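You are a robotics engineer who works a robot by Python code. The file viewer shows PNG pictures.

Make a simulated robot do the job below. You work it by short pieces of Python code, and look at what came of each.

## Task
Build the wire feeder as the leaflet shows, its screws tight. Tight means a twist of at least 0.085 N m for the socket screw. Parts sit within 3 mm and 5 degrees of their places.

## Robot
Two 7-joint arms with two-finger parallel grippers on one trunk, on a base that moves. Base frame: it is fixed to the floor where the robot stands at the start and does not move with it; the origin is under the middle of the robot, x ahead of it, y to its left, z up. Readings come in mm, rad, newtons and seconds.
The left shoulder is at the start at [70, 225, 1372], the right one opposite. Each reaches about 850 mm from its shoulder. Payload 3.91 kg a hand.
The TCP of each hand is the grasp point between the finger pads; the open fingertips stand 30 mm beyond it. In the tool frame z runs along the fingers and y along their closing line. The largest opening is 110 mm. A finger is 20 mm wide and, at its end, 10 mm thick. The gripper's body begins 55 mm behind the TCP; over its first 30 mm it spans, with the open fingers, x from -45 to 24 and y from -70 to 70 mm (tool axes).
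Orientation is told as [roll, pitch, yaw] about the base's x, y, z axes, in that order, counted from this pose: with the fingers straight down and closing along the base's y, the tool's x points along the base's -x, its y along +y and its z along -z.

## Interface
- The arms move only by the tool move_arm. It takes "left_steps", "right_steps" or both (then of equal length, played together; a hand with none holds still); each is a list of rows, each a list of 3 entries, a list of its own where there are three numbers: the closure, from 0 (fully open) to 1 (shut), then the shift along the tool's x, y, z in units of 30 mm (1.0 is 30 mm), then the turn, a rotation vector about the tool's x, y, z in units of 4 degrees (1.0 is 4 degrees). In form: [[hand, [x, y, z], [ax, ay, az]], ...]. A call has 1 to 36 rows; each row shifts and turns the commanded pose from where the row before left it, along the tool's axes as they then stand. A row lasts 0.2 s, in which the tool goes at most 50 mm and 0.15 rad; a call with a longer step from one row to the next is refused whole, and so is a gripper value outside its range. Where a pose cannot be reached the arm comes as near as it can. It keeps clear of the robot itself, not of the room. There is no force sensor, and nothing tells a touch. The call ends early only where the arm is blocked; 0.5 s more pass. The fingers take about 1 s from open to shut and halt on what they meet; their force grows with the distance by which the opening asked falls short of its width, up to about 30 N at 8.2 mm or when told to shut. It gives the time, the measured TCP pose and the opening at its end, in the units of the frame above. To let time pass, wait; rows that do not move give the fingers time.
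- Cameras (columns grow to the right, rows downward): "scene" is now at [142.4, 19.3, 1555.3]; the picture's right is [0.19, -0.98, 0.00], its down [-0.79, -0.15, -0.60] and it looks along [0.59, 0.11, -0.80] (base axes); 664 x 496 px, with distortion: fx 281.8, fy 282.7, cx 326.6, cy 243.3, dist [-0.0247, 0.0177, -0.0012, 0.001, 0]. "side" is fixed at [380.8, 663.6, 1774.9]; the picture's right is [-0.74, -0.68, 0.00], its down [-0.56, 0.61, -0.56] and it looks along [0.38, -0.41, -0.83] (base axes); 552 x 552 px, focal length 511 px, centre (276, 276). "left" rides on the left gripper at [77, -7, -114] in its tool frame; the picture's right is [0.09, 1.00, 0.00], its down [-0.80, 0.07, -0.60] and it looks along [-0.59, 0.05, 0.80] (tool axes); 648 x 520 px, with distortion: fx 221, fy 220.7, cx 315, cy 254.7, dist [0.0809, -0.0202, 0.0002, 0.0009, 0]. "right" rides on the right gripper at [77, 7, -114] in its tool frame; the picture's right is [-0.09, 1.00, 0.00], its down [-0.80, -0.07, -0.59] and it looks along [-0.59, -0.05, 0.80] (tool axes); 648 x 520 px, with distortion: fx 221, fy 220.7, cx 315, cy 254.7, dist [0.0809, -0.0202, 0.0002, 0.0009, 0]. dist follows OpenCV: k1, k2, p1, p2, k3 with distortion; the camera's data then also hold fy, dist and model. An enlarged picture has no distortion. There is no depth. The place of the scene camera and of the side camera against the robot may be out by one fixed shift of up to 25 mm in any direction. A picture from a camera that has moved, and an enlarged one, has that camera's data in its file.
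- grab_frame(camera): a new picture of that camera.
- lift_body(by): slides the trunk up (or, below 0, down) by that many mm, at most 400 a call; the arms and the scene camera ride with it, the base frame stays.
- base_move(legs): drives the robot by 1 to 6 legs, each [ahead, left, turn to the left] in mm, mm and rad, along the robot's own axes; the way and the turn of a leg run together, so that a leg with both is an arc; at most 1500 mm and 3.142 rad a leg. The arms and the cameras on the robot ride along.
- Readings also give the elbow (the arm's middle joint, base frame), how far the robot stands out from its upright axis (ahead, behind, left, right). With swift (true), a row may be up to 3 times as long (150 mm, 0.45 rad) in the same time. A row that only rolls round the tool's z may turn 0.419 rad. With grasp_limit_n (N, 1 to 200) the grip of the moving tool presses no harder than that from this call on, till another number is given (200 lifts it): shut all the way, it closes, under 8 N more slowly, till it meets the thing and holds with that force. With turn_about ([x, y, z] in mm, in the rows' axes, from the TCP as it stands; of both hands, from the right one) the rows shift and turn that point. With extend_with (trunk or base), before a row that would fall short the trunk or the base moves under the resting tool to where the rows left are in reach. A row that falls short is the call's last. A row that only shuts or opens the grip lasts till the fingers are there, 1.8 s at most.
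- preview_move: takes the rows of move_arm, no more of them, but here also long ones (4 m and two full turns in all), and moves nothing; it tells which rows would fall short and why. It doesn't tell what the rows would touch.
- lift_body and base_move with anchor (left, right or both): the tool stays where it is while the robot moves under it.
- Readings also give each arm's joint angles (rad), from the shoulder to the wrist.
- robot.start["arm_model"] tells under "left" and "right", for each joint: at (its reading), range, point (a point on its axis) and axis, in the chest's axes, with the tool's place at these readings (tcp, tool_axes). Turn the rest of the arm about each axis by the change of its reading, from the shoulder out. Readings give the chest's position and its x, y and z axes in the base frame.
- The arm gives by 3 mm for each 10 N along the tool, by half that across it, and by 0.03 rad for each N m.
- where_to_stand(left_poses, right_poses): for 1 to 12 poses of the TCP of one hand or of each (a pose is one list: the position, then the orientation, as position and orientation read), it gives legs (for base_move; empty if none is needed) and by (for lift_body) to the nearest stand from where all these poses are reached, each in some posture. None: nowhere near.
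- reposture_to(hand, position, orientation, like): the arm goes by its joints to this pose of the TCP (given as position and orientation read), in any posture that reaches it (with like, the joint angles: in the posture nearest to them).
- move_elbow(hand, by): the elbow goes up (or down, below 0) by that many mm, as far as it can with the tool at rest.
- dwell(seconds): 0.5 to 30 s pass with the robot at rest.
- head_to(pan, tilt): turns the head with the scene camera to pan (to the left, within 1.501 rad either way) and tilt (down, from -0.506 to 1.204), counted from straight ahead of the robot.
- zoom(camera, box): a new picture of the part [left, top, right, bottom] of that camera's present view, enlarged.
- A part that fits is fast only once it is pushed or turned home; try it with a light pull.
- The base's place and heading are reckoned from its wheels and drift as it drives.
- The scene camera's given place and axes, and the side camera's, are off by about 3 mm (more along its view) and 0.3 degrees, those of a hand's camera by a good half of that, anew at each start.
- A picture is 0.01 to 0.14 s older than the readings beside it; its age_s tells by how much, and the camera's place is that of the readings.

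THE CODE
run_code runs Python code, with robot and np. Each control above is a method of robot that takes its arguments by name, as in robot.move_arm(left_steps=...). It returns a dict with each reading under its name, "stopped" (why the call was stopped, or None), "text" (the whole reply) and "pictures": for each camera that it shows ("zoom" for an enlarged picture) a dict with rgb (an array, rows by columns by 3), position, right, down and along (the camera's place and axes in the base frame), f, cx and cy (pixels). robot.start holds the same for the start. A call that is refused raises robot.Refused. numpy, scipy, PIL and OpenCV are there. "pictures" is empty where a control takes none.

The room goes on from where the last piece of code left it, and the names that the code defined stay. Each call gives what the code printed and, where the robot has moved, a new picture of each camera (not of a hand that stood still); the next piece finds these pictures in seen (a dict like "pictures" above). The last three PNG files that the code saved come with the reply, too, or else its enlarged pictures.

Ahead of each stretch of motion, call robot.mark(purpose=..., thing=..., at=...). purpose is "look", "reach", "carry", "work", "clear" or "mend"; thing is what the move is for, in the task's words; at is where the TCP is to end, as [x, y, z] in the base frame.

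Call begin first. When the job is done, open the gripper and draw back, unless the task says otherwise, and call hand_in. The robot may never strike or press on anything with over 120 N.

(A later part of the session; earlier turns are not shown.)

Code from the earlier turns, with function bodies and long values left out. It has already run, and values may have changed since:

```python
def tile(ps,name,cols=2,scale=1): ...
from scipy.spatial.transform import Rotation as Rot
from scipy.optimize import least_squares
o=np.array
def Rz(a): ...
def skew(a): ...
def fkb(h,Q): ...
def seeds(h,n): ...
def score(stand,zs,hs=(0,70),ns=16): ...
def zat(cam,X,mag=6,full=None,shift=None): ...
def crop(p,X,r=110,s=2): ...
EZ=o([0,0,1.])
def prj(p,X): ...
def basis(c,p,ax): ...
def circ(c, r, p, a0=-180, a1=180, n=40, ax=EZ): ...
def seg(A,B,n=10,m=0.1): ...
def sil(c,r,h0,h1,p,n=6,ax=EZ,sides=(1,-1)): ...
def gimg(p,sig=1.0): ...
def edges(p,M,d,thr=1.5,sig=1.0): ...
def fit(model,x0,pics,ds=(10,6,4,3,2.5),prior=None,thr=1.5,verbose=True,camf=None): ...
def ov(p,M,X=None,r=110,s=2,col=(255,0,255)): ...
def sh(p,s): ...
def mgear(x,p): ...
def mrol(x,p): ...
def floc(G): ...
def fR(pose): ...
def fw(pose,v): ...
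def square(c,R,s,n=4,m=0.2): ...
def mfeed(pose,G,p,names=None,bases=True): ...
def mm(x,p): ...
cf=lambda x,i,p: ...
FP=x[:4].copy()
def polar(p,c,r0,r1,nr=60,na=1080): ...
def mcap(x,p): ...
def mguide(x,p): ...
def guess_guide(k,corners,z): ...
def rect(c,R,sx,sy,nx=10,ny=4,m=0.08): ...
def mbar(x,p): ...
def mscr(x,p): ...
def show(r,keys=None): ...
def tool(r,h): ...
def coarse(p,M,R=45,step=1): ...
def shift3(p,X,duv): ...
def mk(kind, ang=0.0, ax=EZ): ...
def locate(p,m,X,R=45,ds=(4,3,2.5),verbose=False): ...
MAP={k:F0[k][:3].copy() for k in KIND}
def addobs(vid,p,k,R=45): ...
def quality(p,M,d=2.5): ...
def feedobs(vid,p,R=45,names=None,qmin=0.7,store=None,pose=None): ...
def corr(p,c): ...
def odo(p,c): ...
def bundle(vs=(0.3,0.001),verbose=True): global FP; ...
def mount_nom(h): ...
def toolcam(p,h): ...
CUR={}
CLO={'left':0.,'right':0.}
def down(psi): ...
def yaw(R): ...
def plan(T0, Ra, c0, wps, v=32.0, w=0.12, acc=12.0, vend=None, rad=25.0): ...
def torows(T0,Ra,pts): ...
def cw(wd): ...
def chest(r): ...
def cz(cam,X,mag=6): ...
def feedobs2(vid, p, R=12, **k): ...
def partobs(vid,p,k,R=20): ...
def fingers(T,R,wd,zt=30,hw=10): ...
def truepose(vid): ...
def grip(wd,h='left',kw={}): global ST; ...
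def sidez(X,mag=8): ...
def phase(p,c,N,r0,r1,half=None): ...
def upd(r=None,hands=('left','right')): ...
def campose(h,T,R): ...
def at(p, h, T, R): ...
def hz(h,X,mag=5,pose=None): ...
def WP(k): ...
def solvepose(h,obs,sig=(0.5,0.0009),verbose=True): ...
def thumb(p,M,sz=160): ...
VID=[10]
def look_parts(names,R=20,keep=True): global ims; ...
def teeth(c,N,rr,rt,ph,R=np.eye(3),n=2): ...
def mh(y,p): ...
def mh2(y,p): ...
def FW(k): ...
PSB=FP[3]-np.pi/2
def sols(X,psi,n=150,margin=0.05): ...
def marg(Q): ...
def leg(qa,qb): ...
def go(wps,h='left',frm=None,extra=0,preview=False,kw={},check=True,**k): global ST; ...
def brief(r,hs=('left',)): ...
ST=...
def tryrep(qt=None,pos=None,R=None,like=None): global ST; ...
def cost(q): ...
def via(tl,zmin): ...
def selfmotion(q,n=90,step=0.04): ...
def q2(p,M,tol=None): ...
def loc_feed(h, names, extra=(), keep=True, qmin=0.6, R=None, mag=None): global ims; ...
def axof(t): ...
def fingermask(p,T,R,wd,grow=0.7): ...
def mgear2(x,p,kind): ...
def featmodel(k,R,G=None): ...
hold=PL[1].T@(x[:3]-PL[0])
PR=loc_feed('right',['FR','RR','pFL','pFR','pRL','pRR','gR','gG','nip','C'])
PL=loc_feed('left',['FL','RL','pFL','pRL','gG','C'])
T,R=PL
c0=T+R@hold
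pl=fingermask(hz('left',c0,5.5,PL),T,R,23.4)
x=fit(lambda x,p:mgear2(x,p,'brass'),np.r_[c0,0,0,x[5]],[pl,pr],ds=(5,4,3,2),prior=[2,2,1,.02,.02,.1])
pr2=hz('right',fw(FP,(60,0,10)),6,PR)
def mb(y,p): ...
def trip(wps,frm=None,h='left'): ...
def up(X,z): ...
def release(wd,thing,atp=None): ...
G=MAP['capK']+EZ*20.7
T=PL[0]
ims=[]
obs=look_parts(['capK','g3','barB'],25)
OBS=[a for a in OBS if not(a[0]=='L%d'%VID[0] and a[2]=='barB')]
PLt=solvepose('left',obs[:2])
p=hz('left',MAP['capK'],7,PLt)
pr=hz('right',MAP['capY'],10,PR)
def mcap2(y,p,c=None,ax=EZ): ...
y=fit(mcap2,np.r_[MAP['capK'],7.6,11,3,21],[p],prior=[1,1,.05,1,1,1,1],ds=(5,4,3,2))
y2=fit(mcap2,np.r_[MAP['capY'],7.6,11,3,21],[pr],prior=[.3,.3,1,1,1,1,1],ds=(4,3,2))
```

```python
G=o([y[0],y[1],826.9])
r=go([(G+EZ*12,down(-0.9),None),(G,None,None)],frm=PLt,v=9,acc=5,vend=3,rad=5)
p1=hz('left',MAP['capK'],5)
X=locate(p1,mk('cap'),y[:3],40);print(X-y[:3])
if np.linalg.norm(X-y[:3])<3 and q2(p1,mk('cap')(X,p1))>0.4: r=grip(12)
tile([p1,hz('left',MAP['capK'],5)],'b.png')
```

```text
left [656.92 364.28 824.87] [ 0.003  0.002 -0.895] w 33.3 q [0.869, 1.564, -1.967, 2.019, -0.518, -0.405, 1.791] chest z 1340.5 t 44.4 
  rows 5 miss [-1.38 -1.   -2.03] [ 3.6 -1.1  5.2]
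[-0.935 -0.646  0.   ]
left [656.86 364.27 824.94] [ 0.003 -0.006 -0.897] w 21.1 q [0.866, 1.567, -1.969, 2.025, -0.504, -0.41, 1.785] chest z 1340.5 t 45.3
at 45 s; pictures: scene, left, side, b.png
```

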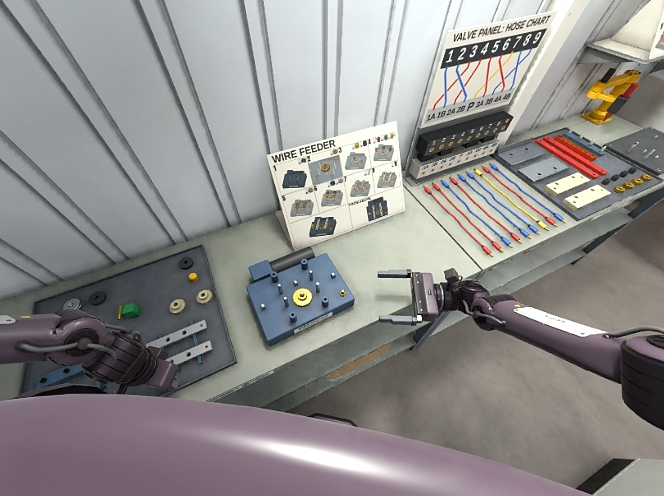

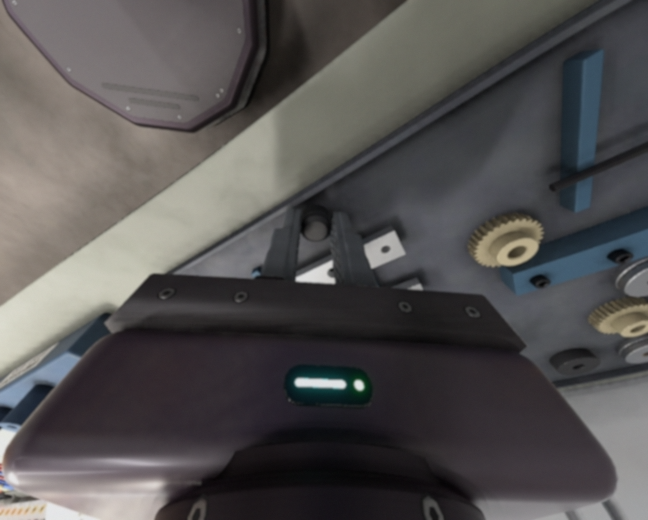

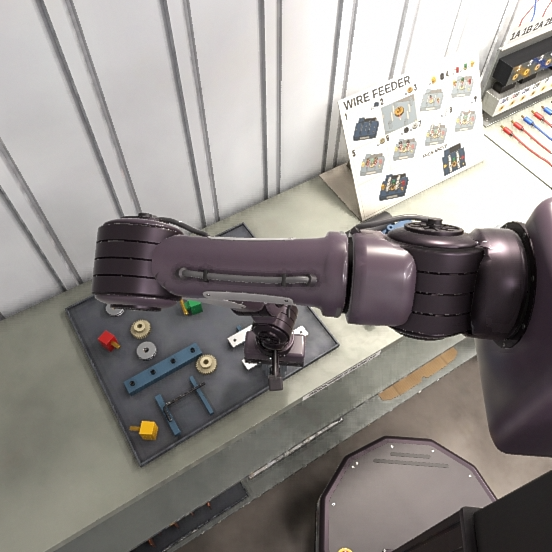

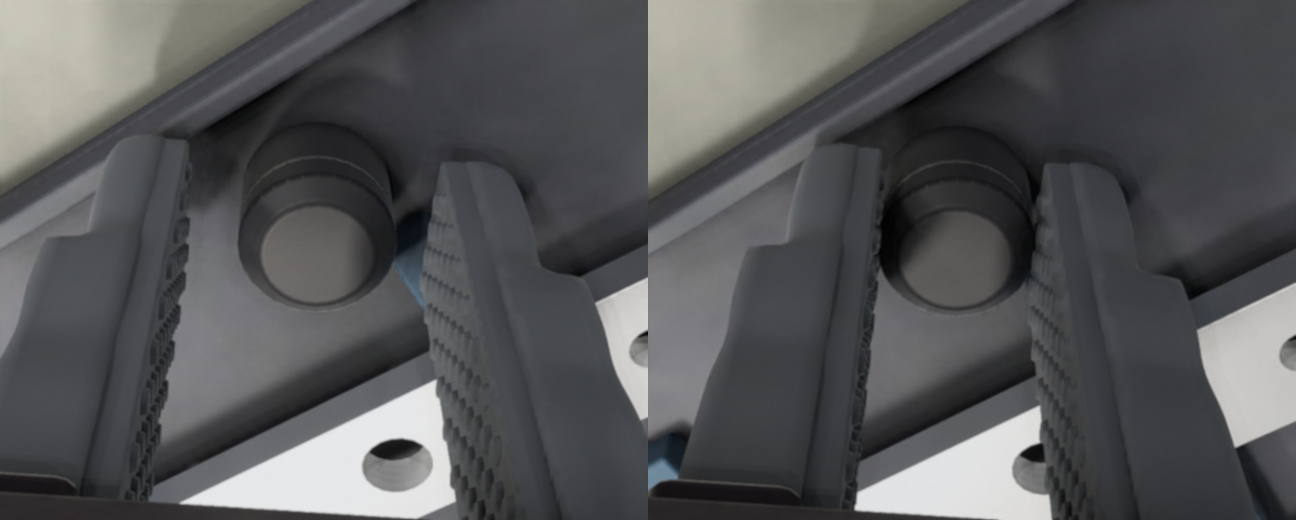

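```python
HIST=[]   # [chain T, chain R, measured T, measured R, weight]
CH=[np.zeros(3),np.eye(3)]
HIST.append([CH[0].copy(),CH[1].copy(),*CUR['left'],0.5])
def cmdest(tau=12):
    n=len(HIST);w=o([h[4]*np.exp(-(n-1-i)/tau) for i,h in enumerate(HIST)])
    Ra=HIST[-1][3]@HIST[-1][1].T;Ta=HIST[-1][2]-Ra@HIST[-1][0]
    def rs(x):
        R=Rot.from_rotvec(x[3:]*1e-3).as_matrix()@Ra;r=[]
        for h,wi in zip(HIST,w):r+=[np.sqrt(wi)*(Ta+x[:3]+R@h[0]-h[2])/0.8,np.sqrt(wi)*Rot.from_matrix(R@h[1]@h[3].T).as_rotvec()/0.003]
        return np.concatenate(r)
    x=least_squares(rs,np.zeros(6)).x;R=Rot.from_rotvec(x[3:]*1e-3).as_matrix()@Ra
    return Ta+x[:3]+R@CH[0],R@CH[1]
def play(rows,kw={},contact=False,check=True,quiet=False):
    global ST
    if check:
        t=robot.preview_move(left_steps=rows)['text']
        if 'every row' not in t: raise RuntimeError(t)
    r=robot.move_arm(left_steps=rows,**kw);CLO['left']=rows[-1][0];upd(r);ST=r
    for c,d,a in rows:CH[0]=CH[0]+CH[1]@(o(d)*30);CH[1]=CH[1]@Rot.from_rotvec(np.radians(o(a)*4)).as_matrix()
    HIST.append([CH[0].copy(),CH[1].copy(),*CUR['left'],1e-6 if contact else 1.])
    if not quiet:
        brief(r);T,R=cmdest();print('  rows',len(rows),'actual-cmd',(CUR['left'][0]-T).round(2),(Rot.from_matrix(CUR['left'][1]@R.T).as_rotvec()*1000).round(1))
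    if r['stopped'] or 'short' in r['text']:print(r['text'])
    return r
def blend(A,B,f,fr=None):
    fr=f if fr is None else fr
    return A[0]+(B[0]-A[0])*f,Rot.from_rotvec(Rot.from_matrix(B[1]@A[1].T).as_rotvec()*fr).as_matrix()@A[1]
def go(wps,frm=None,keep=None,extra=0,preview=False,kw={},contact=False,**k):
    # keep: share of the present pose error taken to persist
    C=cmdest()
    if frm is not None:HIST[-1][2],HIST[-1][3]=frm
    T0,Ra=C if frm is None else blend(C,frm,1. if keep is None else keep)
    pts=plan(T0,Ra,CLO['left'],wps,**k);pts+=[pts[-1]]*extra;rows=torows(T0,Ra,pts);assert len(rows)<=36,len(rows)
    if preview:print(len(rows),robot.preview_move(left_steps=rows)['text']);return
    r=play(rows,kw,contact);print('  miss',(CUR['left'][0]-pts[-1][0]).round(2));return r
def grip(wd,kw={}):
    global ST
    c=float(np.clip(cw(wd),0,1));r=robot.move_arm(left_steps=[[c,[0,0,0],[0,0,0]]],**kw);CLO['left']=c;upd(r);ST=r;brief(r);return r
T,R=CUR['left'];H=FW('C')+EZ*(39.3+4.5)
robot.mark(purpose='carry',thing='black cap to the centre pin',at=(H-EZ*16).tolist())
r=go([(up(T,915),None,None),(up(H,928),down(PSB),None),(H,None,None)],rad=[35,15],vend=5)
def rloc(names=['FR','RR','pFL','pFR','pRL','pRR','gR','gG','nip'],**k):
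    global PR;PR=loc_feed('right',names,**k)
ims=[];rloc();PL=loc_feed('left',['FL','RL','FR','pFL','pRL','pRR','gG'])
T,R=PL;c0=T+R@o([0,0,19.3])
def mcap3(x,p): return mcap2(np.r_[x[:3],7.6,10.95,3.2,20],p,ax=axof(x[3:5])[:,2])
pl=fingermask(hz('left',c0,6.5,PL),T,R,21.1);pr=fingermask(hz('right',c0-EZ*10,10,PR),T,R,21.1)
x=fit(mcap3,np.r_[c0,0,0],[pl,pr],ds=(12,8,5,3,2),prior=[2,2,1,.02,.02])
tile([ov(p,mcap3(x,p),r=220,s=1.6) for p in(pl,pr)],'b.png')
hold=R.T@(x[:3]-T);print('in hand',hold,'tilt',x[3:5],'bottom to pin',x[:3]-axof(x[3:5])[:,2]*20-FW('C'))
```

```text
left [614.48   6.59 901.09] [ 0.005  0.003 -1.796] w 21.1 q [1.276, 0.574, -1.747, 1.599, -1.241, -0.262, 1.672] chest z 1338.9 t 50.0 
  rows 19 actual-cmd [-0.07  0.21  0.17] [ 1.2 -1.8  2.6]
  miss [1.14 0.43 0.26]
  pose right [ 0.38 -0.16  0.46  0.52 -0.1  -0.7 ] res [0.5 0.1 0.8 0.2 0.2 0.8 0.8 1.  0.5]
  used ['FFR', 'FRR', 'FpFL', 'FpFR', 'FpRL', 'FpRR', 'FgR', 'FgG', 'Fnip']
  pose left [ 0.01 -1.16 -0.88  0.16  0.8  -0.3 ] res [1.7 0.9 1.1 0.2 1.1 2.  0.2]
  used ['FFL', 'FRL', 'FFR', 'FpFL', 'FpRL', 'FpRR', 'FgG']
  fit [613.84   5.22 880.71  -0.01  -0.01] inl 80/216 med 0.45
in hand [-0.397 -0.679 19.493] tilt [-0.011 -0.006] bottom to pin [ 0.612 -1.147  3.69 ]
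at 50 s; pictures: scene, left, side, b.png
```

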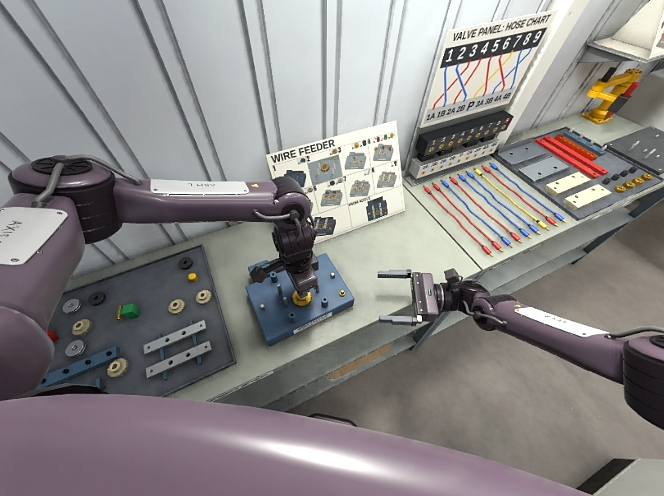

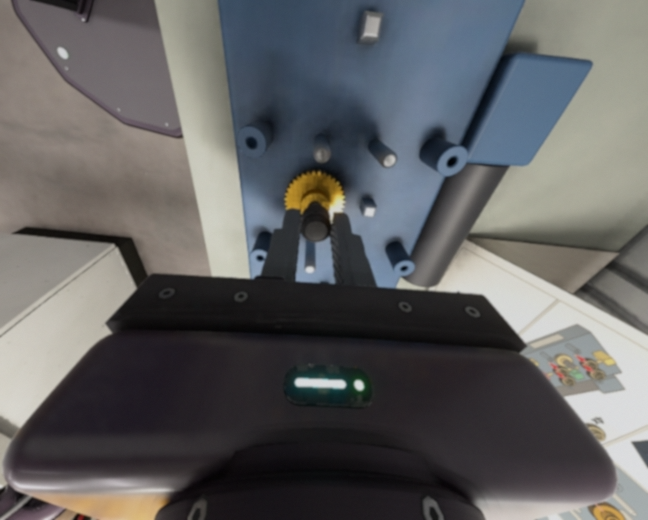

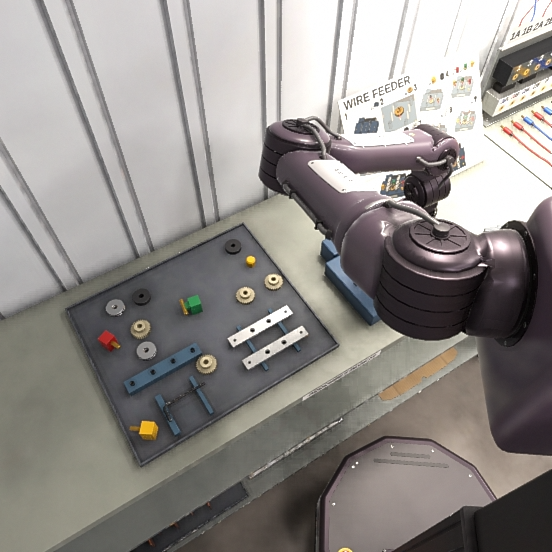

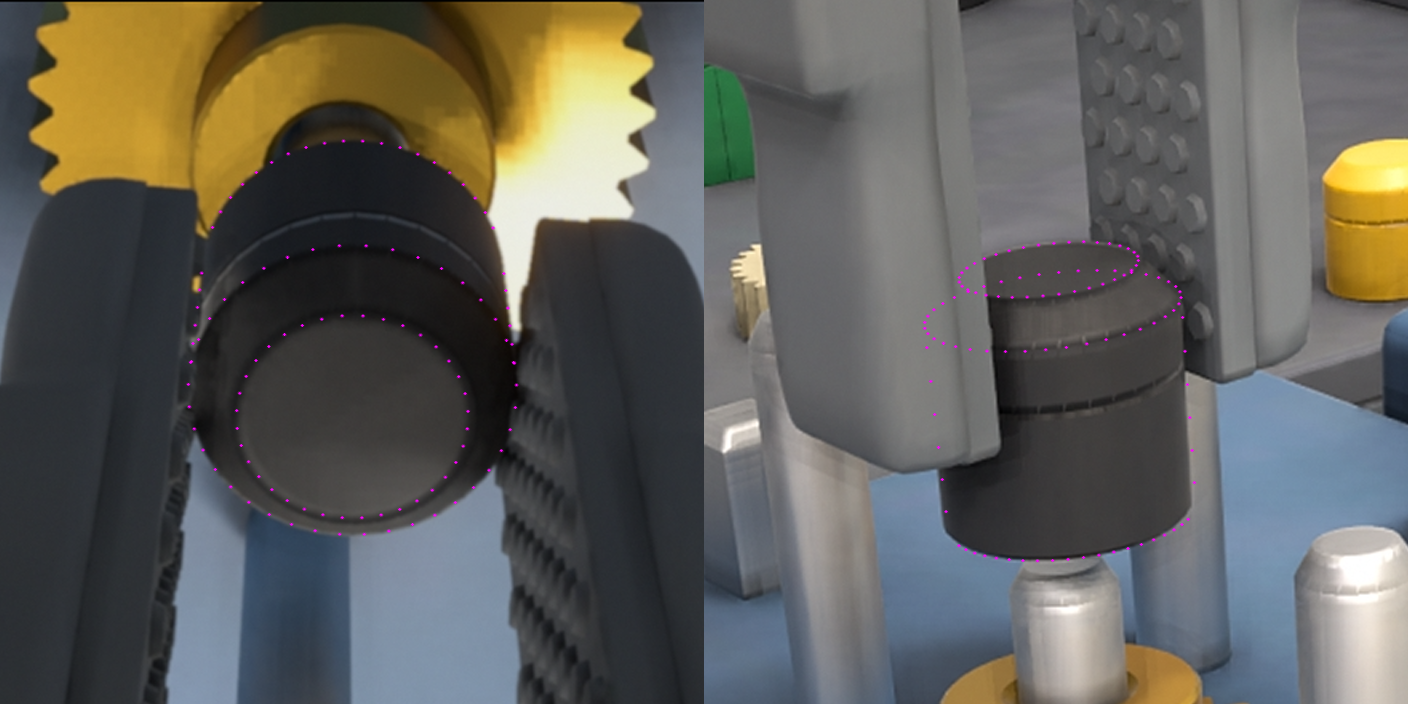

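```python
e=x[:3]-axof(x[3:5])[:,2]*20-FW('C');T1=T-e*[1,1,0];zs_=845.5+20+hold[2]
robot.mark(purpose='work',thing='press the black cap onto the centre pin',at=up(T1,zs_).tolist())
r=go([(T1-EZ*2,None,None),(up(T1,zs_-3),None,None)],frm=PL,v=4,acc=3,rad=1,contact=True,extra=1)
def capcheck(k='C'):
    global PL,x
    rloc(keep=False);PL=loc_feed('left',['FL','RL','FR','pFL','pRL','pRR','gG'] if k=='C' else ['FR','RR','pFR','pRR','gR'],keep=False);T,R=PL;c0=T+R@hold
    pl=fingermask(hz('left',c0,6.5,PL),T,R,ST['left_width']);pr=fingermask(hz('right',c0-EZ*10,10 if k=='C' else 7,PR),T,R,ST['left_width'])
    x=fit(mcap3,np.r_[c0,0,0],[pl,pr],ds=(12,8,5,3,2),prior=[2,2,2,.02,.02])
    tile([ov(p,mcap3(x,p),r=220,s=1.6) for p in(pl,pr)],'b.png')
    print('TCP',T,'in hand',R.T@(x[:3]-T),'tilt',x[3:5],'bottom',x[2]-20,'off',x[:2]-FW(k)[:2])
capcheck()
```

```text
left [614.58   6.95 885.3 ] [ 0.     0.005 -1.797] w 21.1 q [1.248, 0.564, -1.756, 1.56, -1.208, -0.269, 1.641] chest z 1339.6 t 51.7 
  rows 7 actual-cmd [0.65 0.25 3.31] [3.6 2.1 1.6]
  miss [0.7  0.39 3.31]
  pose right [ 0.33 -0.14  0.49  0.4  -0.26 -0.61] res [0.8 0.1 0.9 0.3 0.3 0.7 0.6 0.3]
  used ['FFR', 'FRR', 'FpFL', 'FpFR', 'FpRL', 'FgR', 'FgG', 'Fnip']
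  pose left [-0.1  -0.69 -0.32  0.04  0.47 -0.27] res [1.3 0.9 0.6 1.5 0.9 1. ]
  used ['FFL', 'FRL', 'FpFL', 'FpRL', 'FpRR', 'FgG']
  fit [613.83   6.12 865.33   0.04  -0.  ] inl 64/216 med 0.70
TCP [614.476   6.268 884.982] in hand [-0.39  -0.594 19.656] tilt [ 0.042 -0.004] bottom 845.3253125218661 off [ 0.479 -0.035]
at 52 s; pictures: scene, left, side, b.png
```

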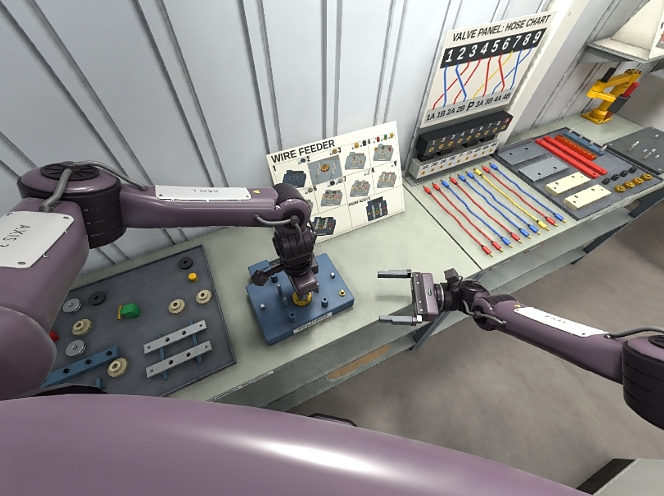

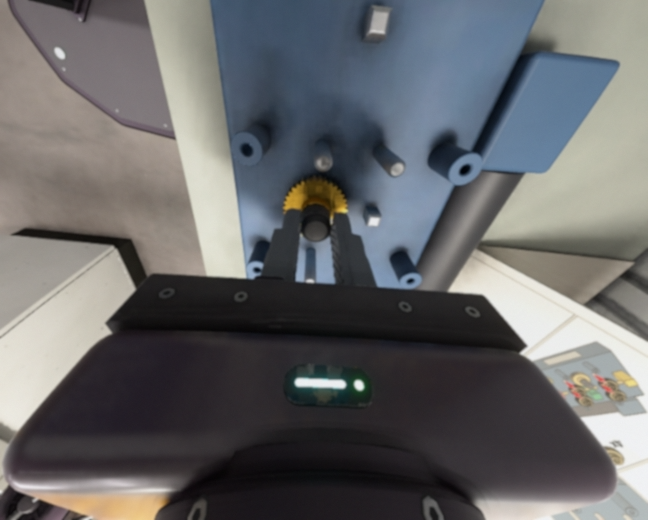

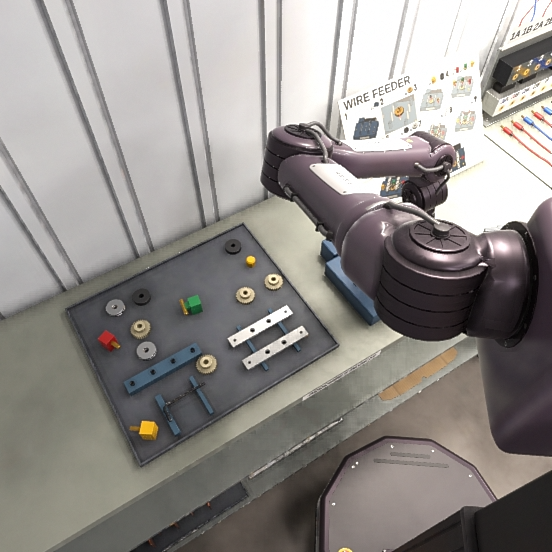

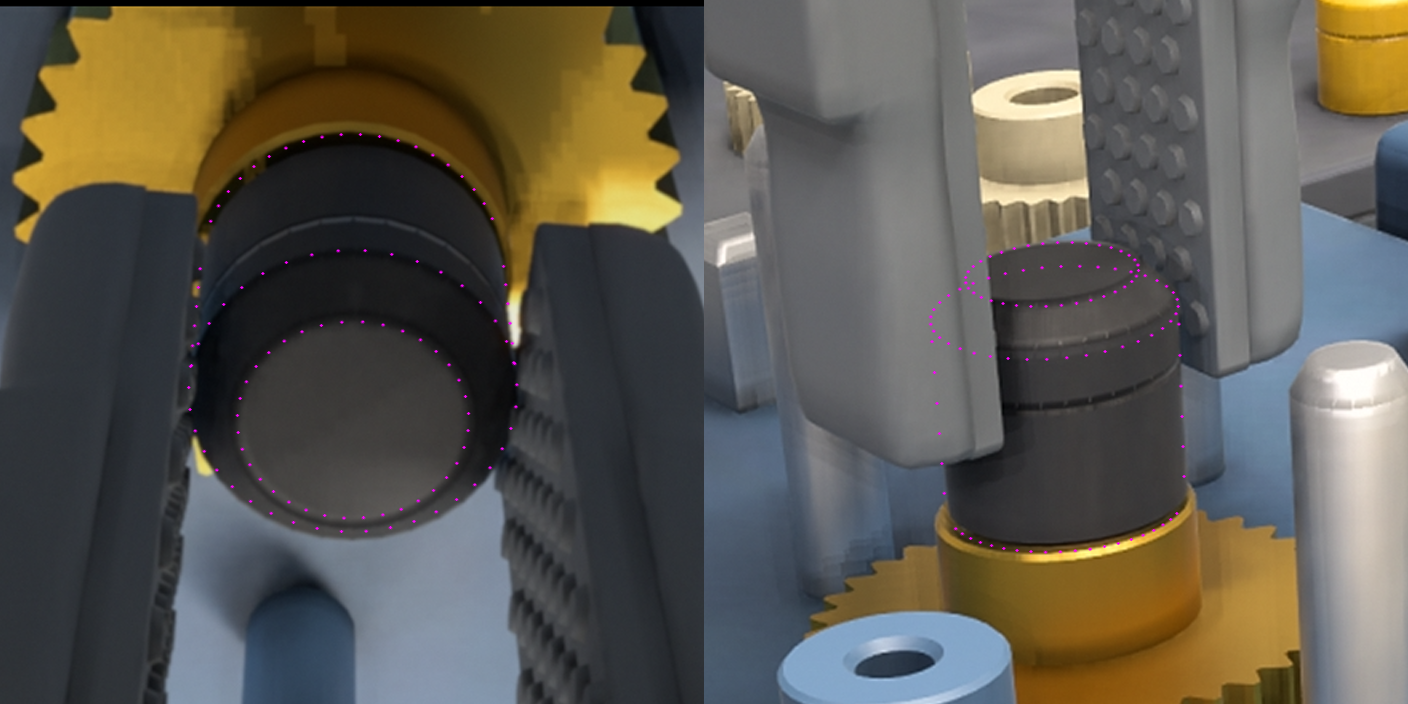

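```python
def dz(d,n=2,c=None,hold_=1,kw={}):
    c=CLO['left'] if c is None else c
    R=cmdest()[1];v=(R.T@(EZ*d/n)/30).tolist()
    return play([[c,v,[0,0,0]]]*n+[[c,[0,0,0],[0,0,0]]]*hold_,kw,contact=True)
PRfix=PR
def rz(X,mag=10):
    return hz('right',X,mag,PR)
Xc=FW('C')+EZ*-8
a0=rz(Xc,14)
r=dz(-3.5);a1=rz(Xc,14);capcheck()
tile([a0,a1],'a.png')
```

```text
left [614.18   6.63 885.24] [ 0.002  0.006 -1.797] w 21.1 q [1.248, 0.559, -1.756, 1.555, -1.211, -0.271, 1.641] chest z 1339.5 t 52.3 
  rows 3 actual-cmd [ 0.25 -0.07  6.74] [ 4.6 -0.2  1.6]
  pose right [-0.25  0.09  0.5   0.45 -0.33  0.15] res [0.8 0.2 0.5 0.4 0.4 0.6 1.3 0.8 0.3]
  used ['FFR', 'FRR', 'FpFL', 'FpFR', 'FpRL', 'FpRR', 'FgR', 'FgG', 'Fnip']
  pose left [ 0.15 -0.4  -0.25  0.13  0.43 -0.1 ] res [0.9 1.3 0.5 1.3 0.6 0.6]
  used ['FFL', 'FRL', 'FpFL', 'FpRL', 'FpRR', 'FgG']
  fit [613.7    6.14 865.38   0.04  -0.01] inl 65/216 med 0.68
TCP [614.334   6.237 884.989] in hand [-0.366 -0.63  19.609] tilt [ 0.036 -0.011] bottom 845.3775054967641 off [ 0.354 -0.015]
at 52 s; pictures: scene, side, b.png, a.png
```

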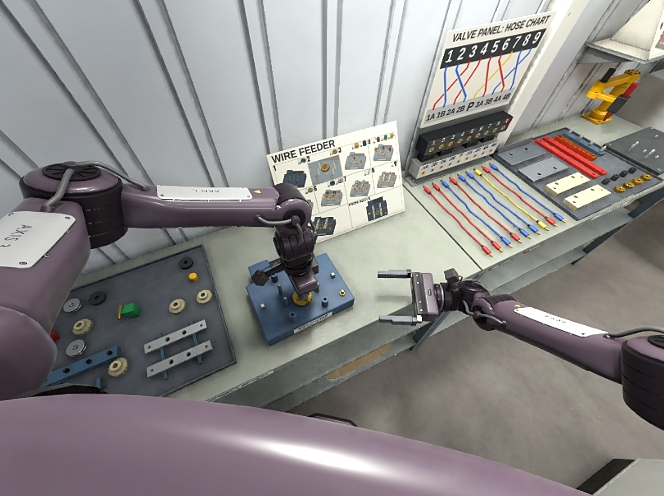

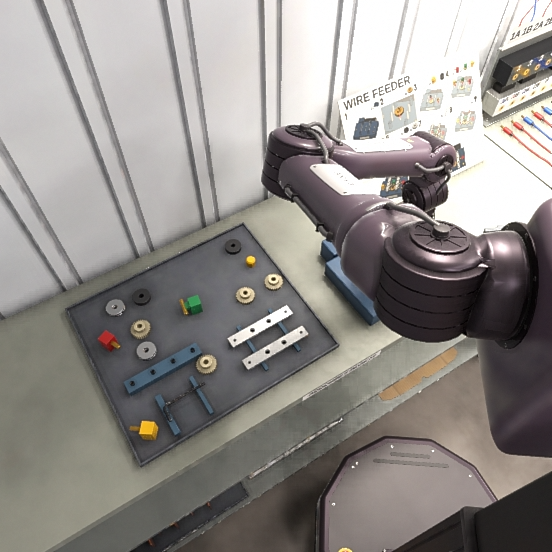

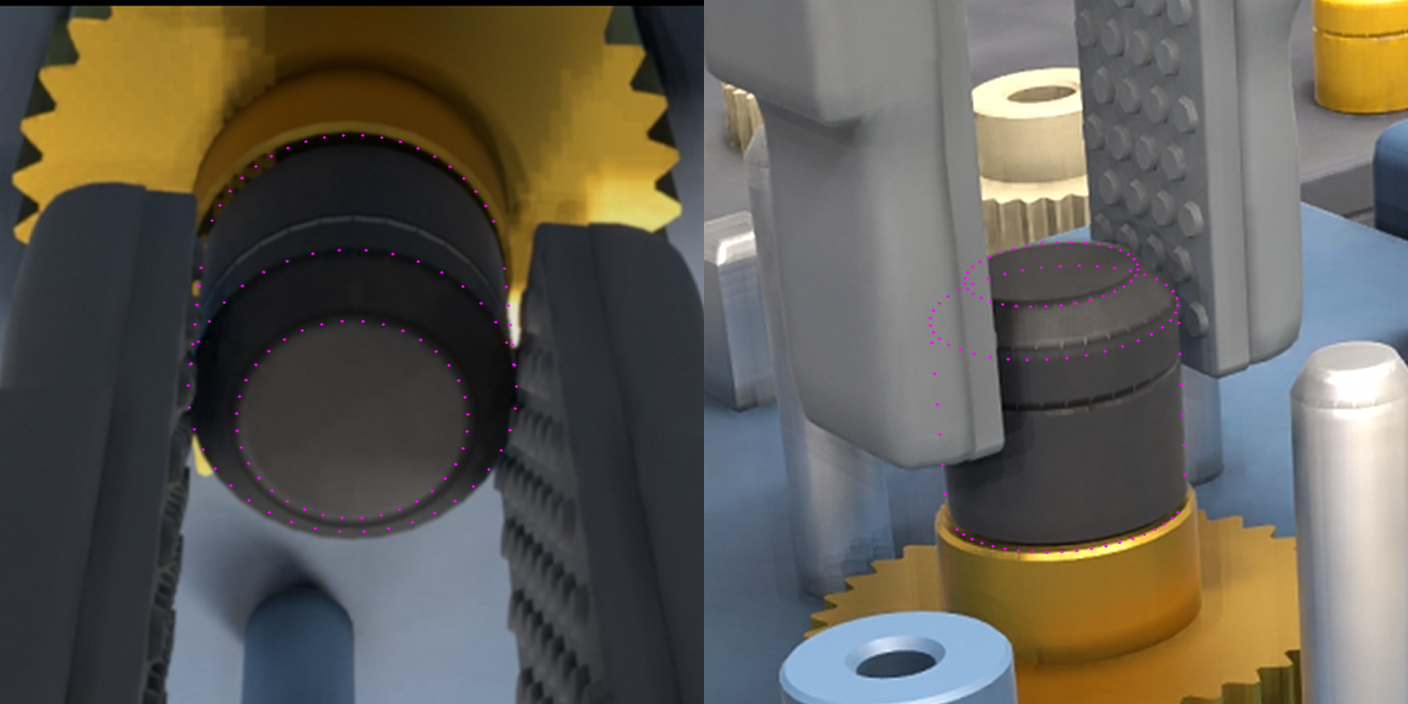

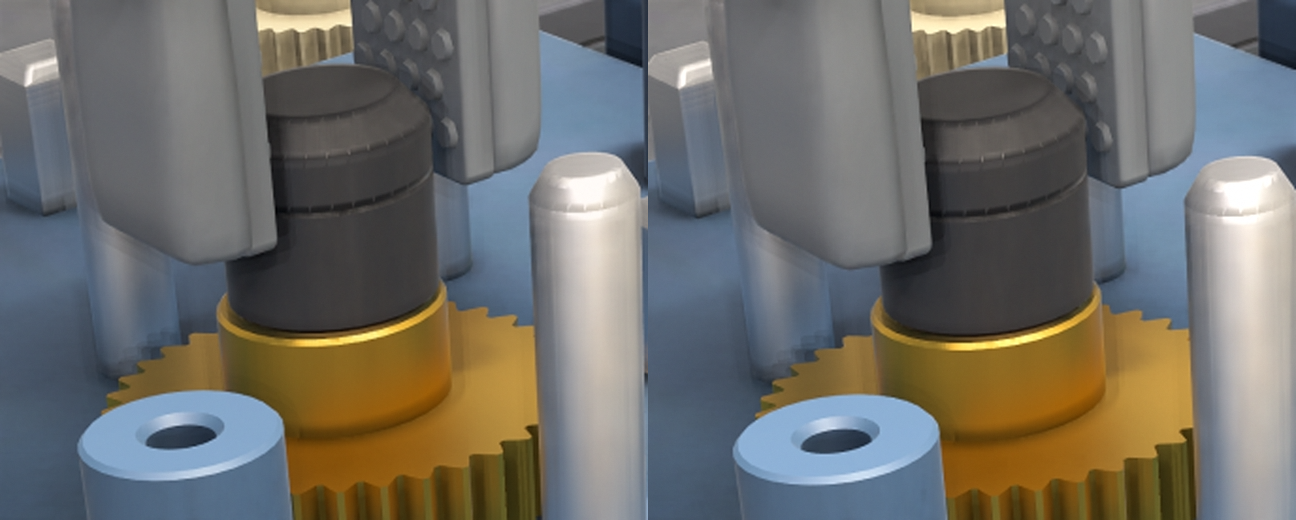

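```python
r=dz(+8.0,3);capcheck();a2=rz(Xc,14)
tile([a1,a2],'a.png')
```

```text
left [614.39   6.66 885.82] [-0.001  0.006 -1.798] w 21.1 q [1.248, 0.567, -1.752, 1.567, -1.213, -0.271, 1.646] chest z 1338.1 t 53.2 
  rows 4 actual-cmd [ 0.46 -0.04 -0.68] [4.8 3.3 1.1]
  pose right [ 0.39 -0.01 -0.54 -0.13  0.26  0.15] res [0.6 0.2 0.6 0.5 0.3 1.  0.8 0.5 0.2]
  used ['FFR', 'FRR', 'FpFL', 'FpFR', 'FpRL', 'FpRR', 'FgR', 'FgG', 'Fnip']
  pose left [-0.26 -0.6  -0.51  0.16  0.53 -0.19] res [1.  1.  0.7 1.5 1.  0.7]
  used ['FFL', 'FRL', 'FpFL', 'FpRL', 'FpRR', 'FgG']
  fit [613.54   5.96 865.45   0.07  -0.01] inl 61/216 med 0.65
TCP [614.131   6.067 885.313] in hand [-0.355 -0.513 19.86 ] tilt [ 0.069 -0.008] bottom 845.451803467427 off [ 0.196 -0.195]
at 53 s; pictures: scene, side, b.png, a.png
```

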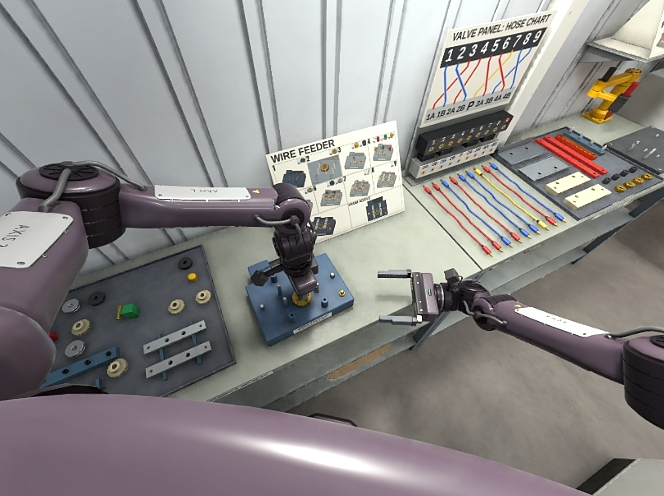

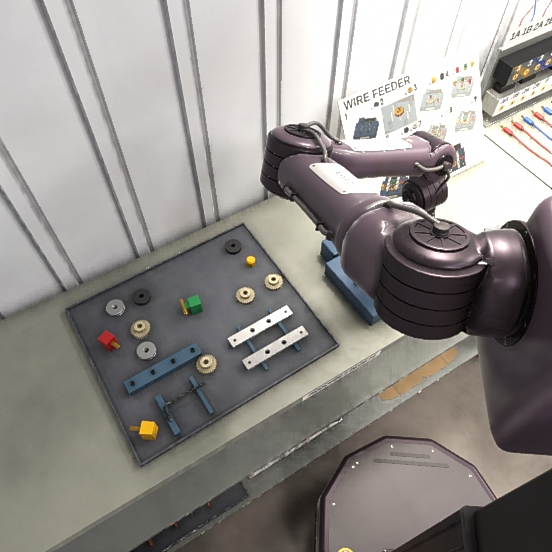

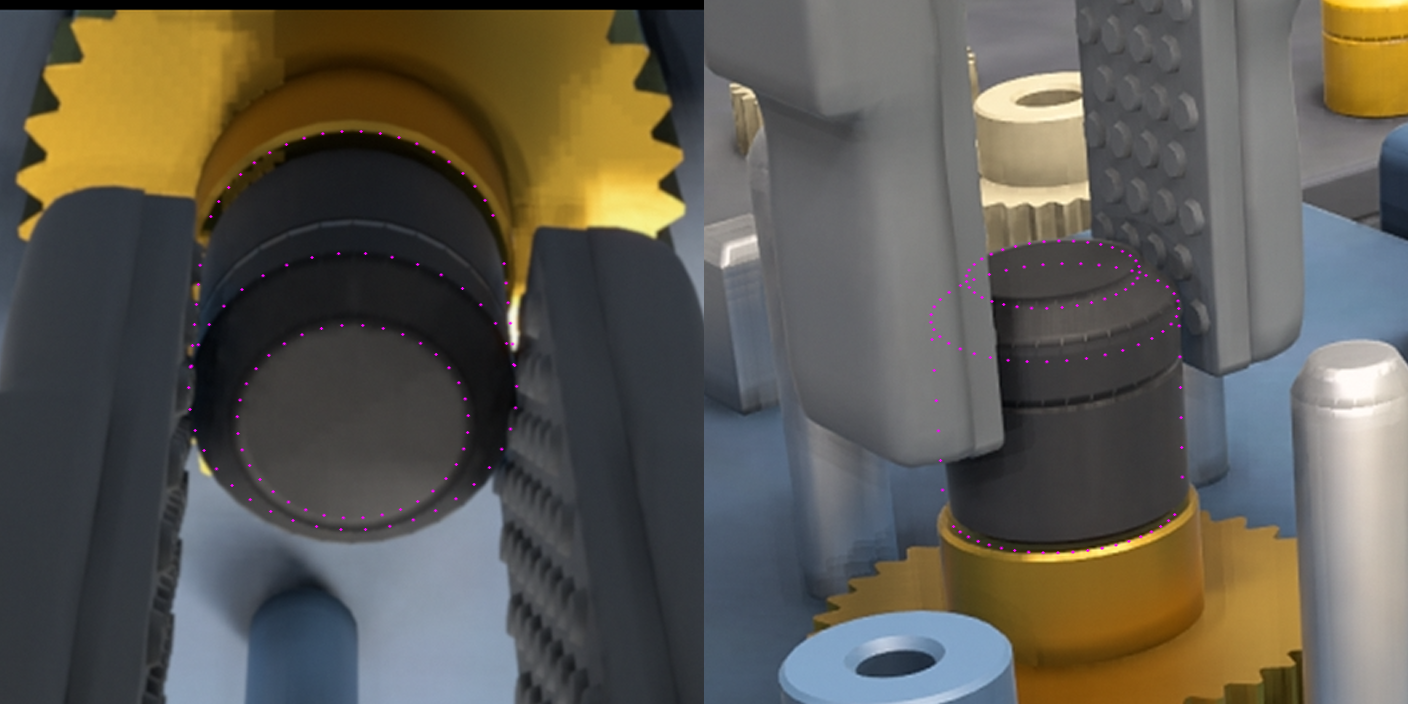

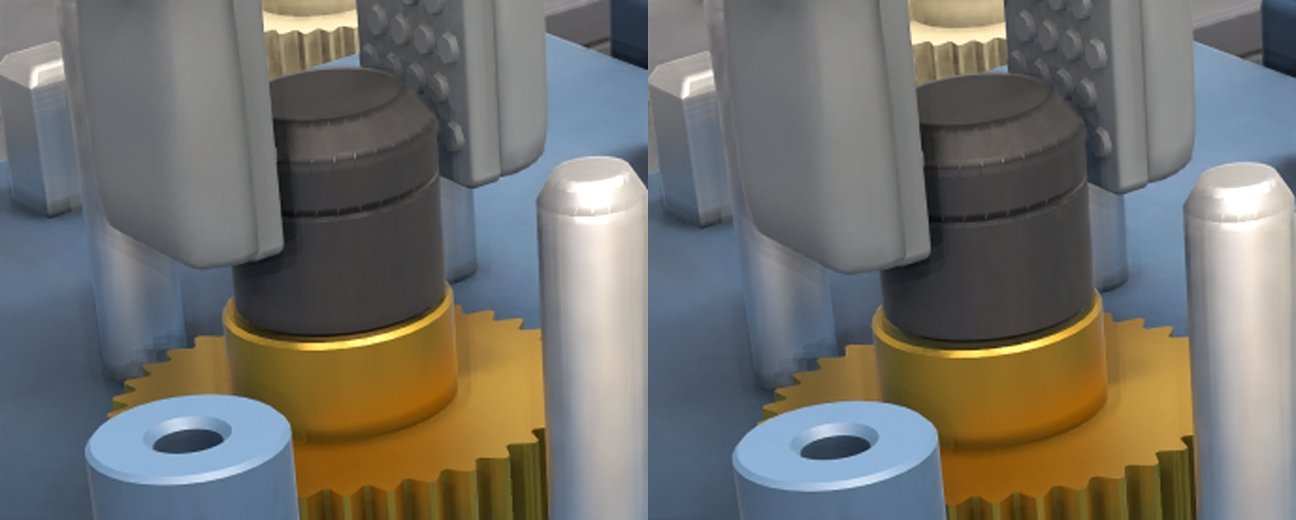

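```python
r=dz(+1.3,1);capcheck();a3=rz(Xc,14)
tile([a2,a3],'a.png')
```

```text
left [614.46   6.65 885.81] [-0.003  0.005 -1.796] w 21.1 q [1.248, 0.567, -1.752, 1.567, -1.213, -0.271, 1.646] chest z 1338.3 t 53.7 
  rows 2 actual-cmd [ 0.54 -0.05 -1.99] [4.8 5.2 2.8]
  pose right [ 0.38 -0.14 -0.51 -0.24  0.2  -0.1 ] res [0.8 0.3 0.7 0.4 0.4 0.5 0.3 0.1]
  used ['FFR', 'FRR', 'FpFL', 'FpFR', 'FpRL', 'FgR', 'FgG', 'Fnip']
  pose left [-0.3  -0.65 -0.51  0.26  0.5  -0.81] res [1.5 1.9 0.8 0.9 1.3 0.2]
  used ['FFL', 'FRL', 'FpFL', 'FpRL', 'FpRR', 'FgG']
  fit [613.39   5.75 865.52  -0.01  -0.  ] inl 86/216 med 0.36
TCP [614.165   6.    885.297] in hand [-0.527 -0.627 19.779] tilt [-0.006 -0.004] bottom 845.5181785958796 off [ 0.044 -0.401]
at 54 s; pictures: scene, side, b.png, a.png
```

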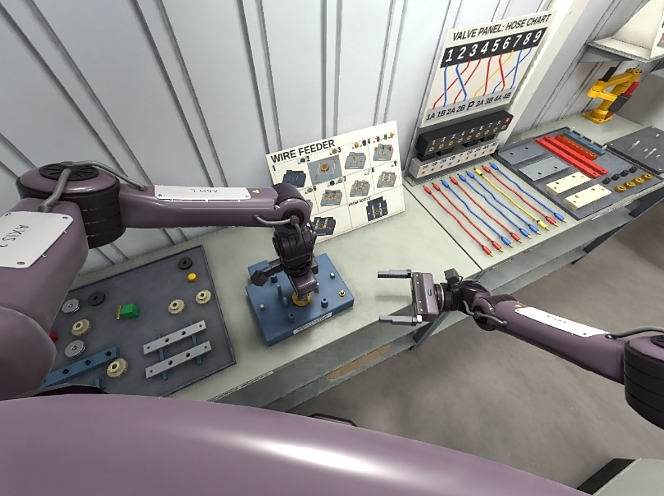

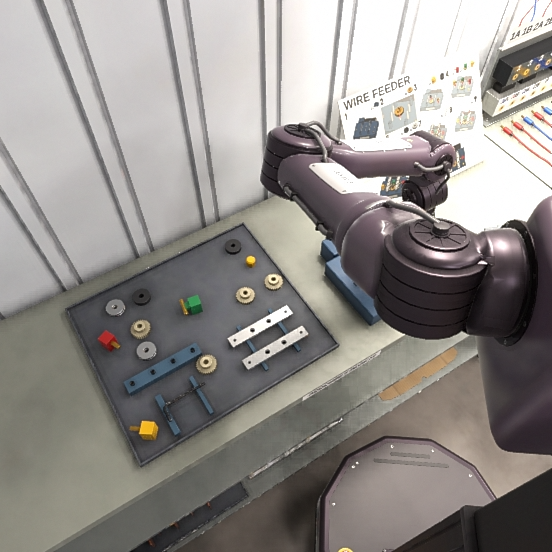

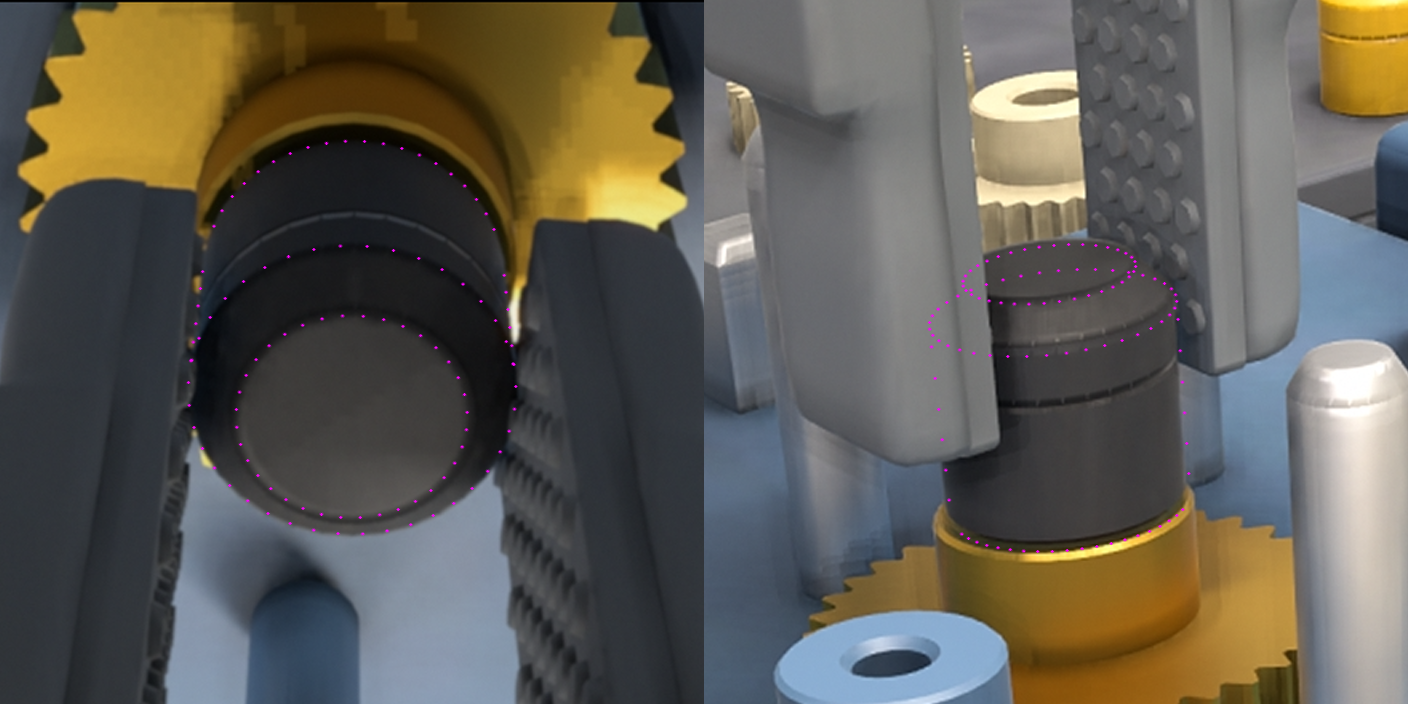

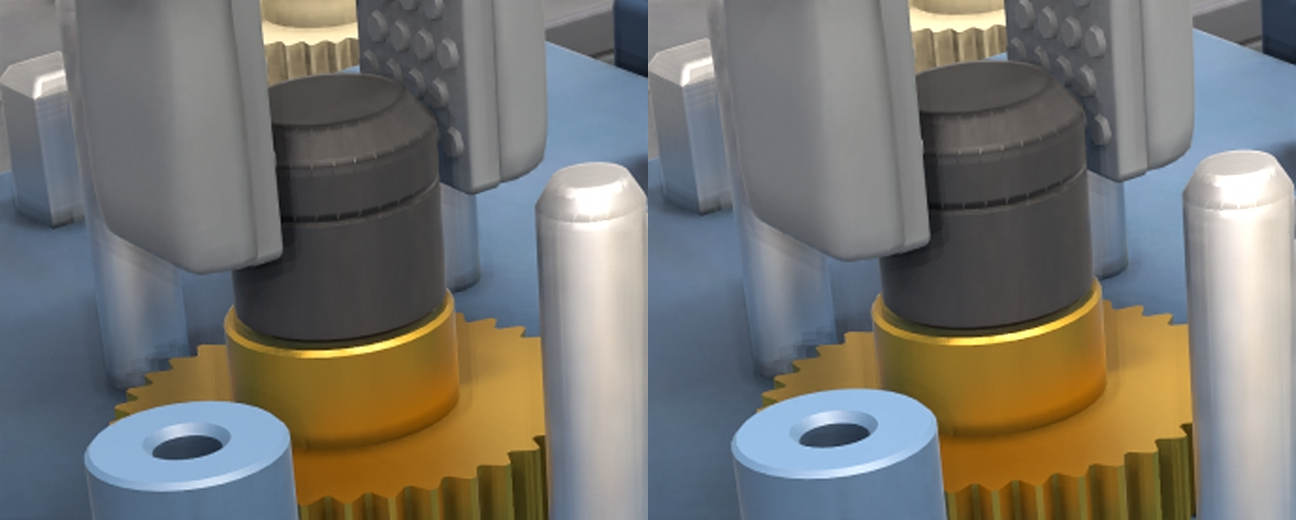

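```python
GOFF=o([0,-0.5,0])
def hover(k,psi,zt,opening,thing,zc=None,extra_wp=[],**kk):
    # rise, travel and stop with the tips just over the part
    T,R=cmdest();G=up(MAP[k],zt)-down(psi)@GOFF
    robot.mark(purpose='reach',thing=thing,at=G.tolist())
    Hh=up(G,MAP[k][2]+30+10);zc=zc or 918
    return go([(up(T,zc),None,None)]+extra_wp+[(up(G,max(Hh[2]+35,zc-15)),down(psi),cw(opening)),(Hh,None,None)],rad=[22]+[40]*len(extra_wp)+[30],vend=6,**kk)
release(32,'black cap')
r=hover('capY',-1.5,824,34,'yellow cap',zc=922)
ims=[];obs=look_parts(['g1','g2','kB'],25);PLt=solvepose('left',obs)
p=hz('left',MAP['capY'],6.5,PLt)
mc=lambda c,p:mcap2(np.r_[c,7.6,10.95,3.2,20],p)
X=locate(p,mc,up(MAP['capY'],805.45),40);print(X-MAP['capY'],q2(p,mc(X,p)));ims.append(thumb(p,mc(X,p)))
tile(ims,'a.png',4,1.5)
```

```text
left [613.2    6.96 886.93] [-0.004  0.007 -1.798] w 32.0 q [1.25, 0.565, -1.751, 1.569, -1.218, -0.267, 1.648] chest z 1338.9 t 55.1 
left [885.44 201.53 843.85] [-0.009 -0.    -1.507] w 33.0 q [1.171, 1.026, -1.787, 1.129, -0.976, 0.047, 1.098] chest z 1340.9 t 59.0 
  rows 17 actual-cmd [-0.58  0.19 -0.48] [-0.4  3.2 -4.3]
  miss [-1.14 -0.27 -2.42]
   g1 [-1.21  0.2   0.  ] q 0.54
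   g2 [-1.29  0.12  0.  ] q 0.47
   kB [-1.4   0.49  0.  ] q 0.62
  pose left [ 1.19 -0.24  0.3  -0.11 -0.31 -0.38] res [0.5 0.5]
[ 0.059 -0.309 -0.817] 0.8055555555555556
at 59 s; pictures: scene, left, side, a.png
```

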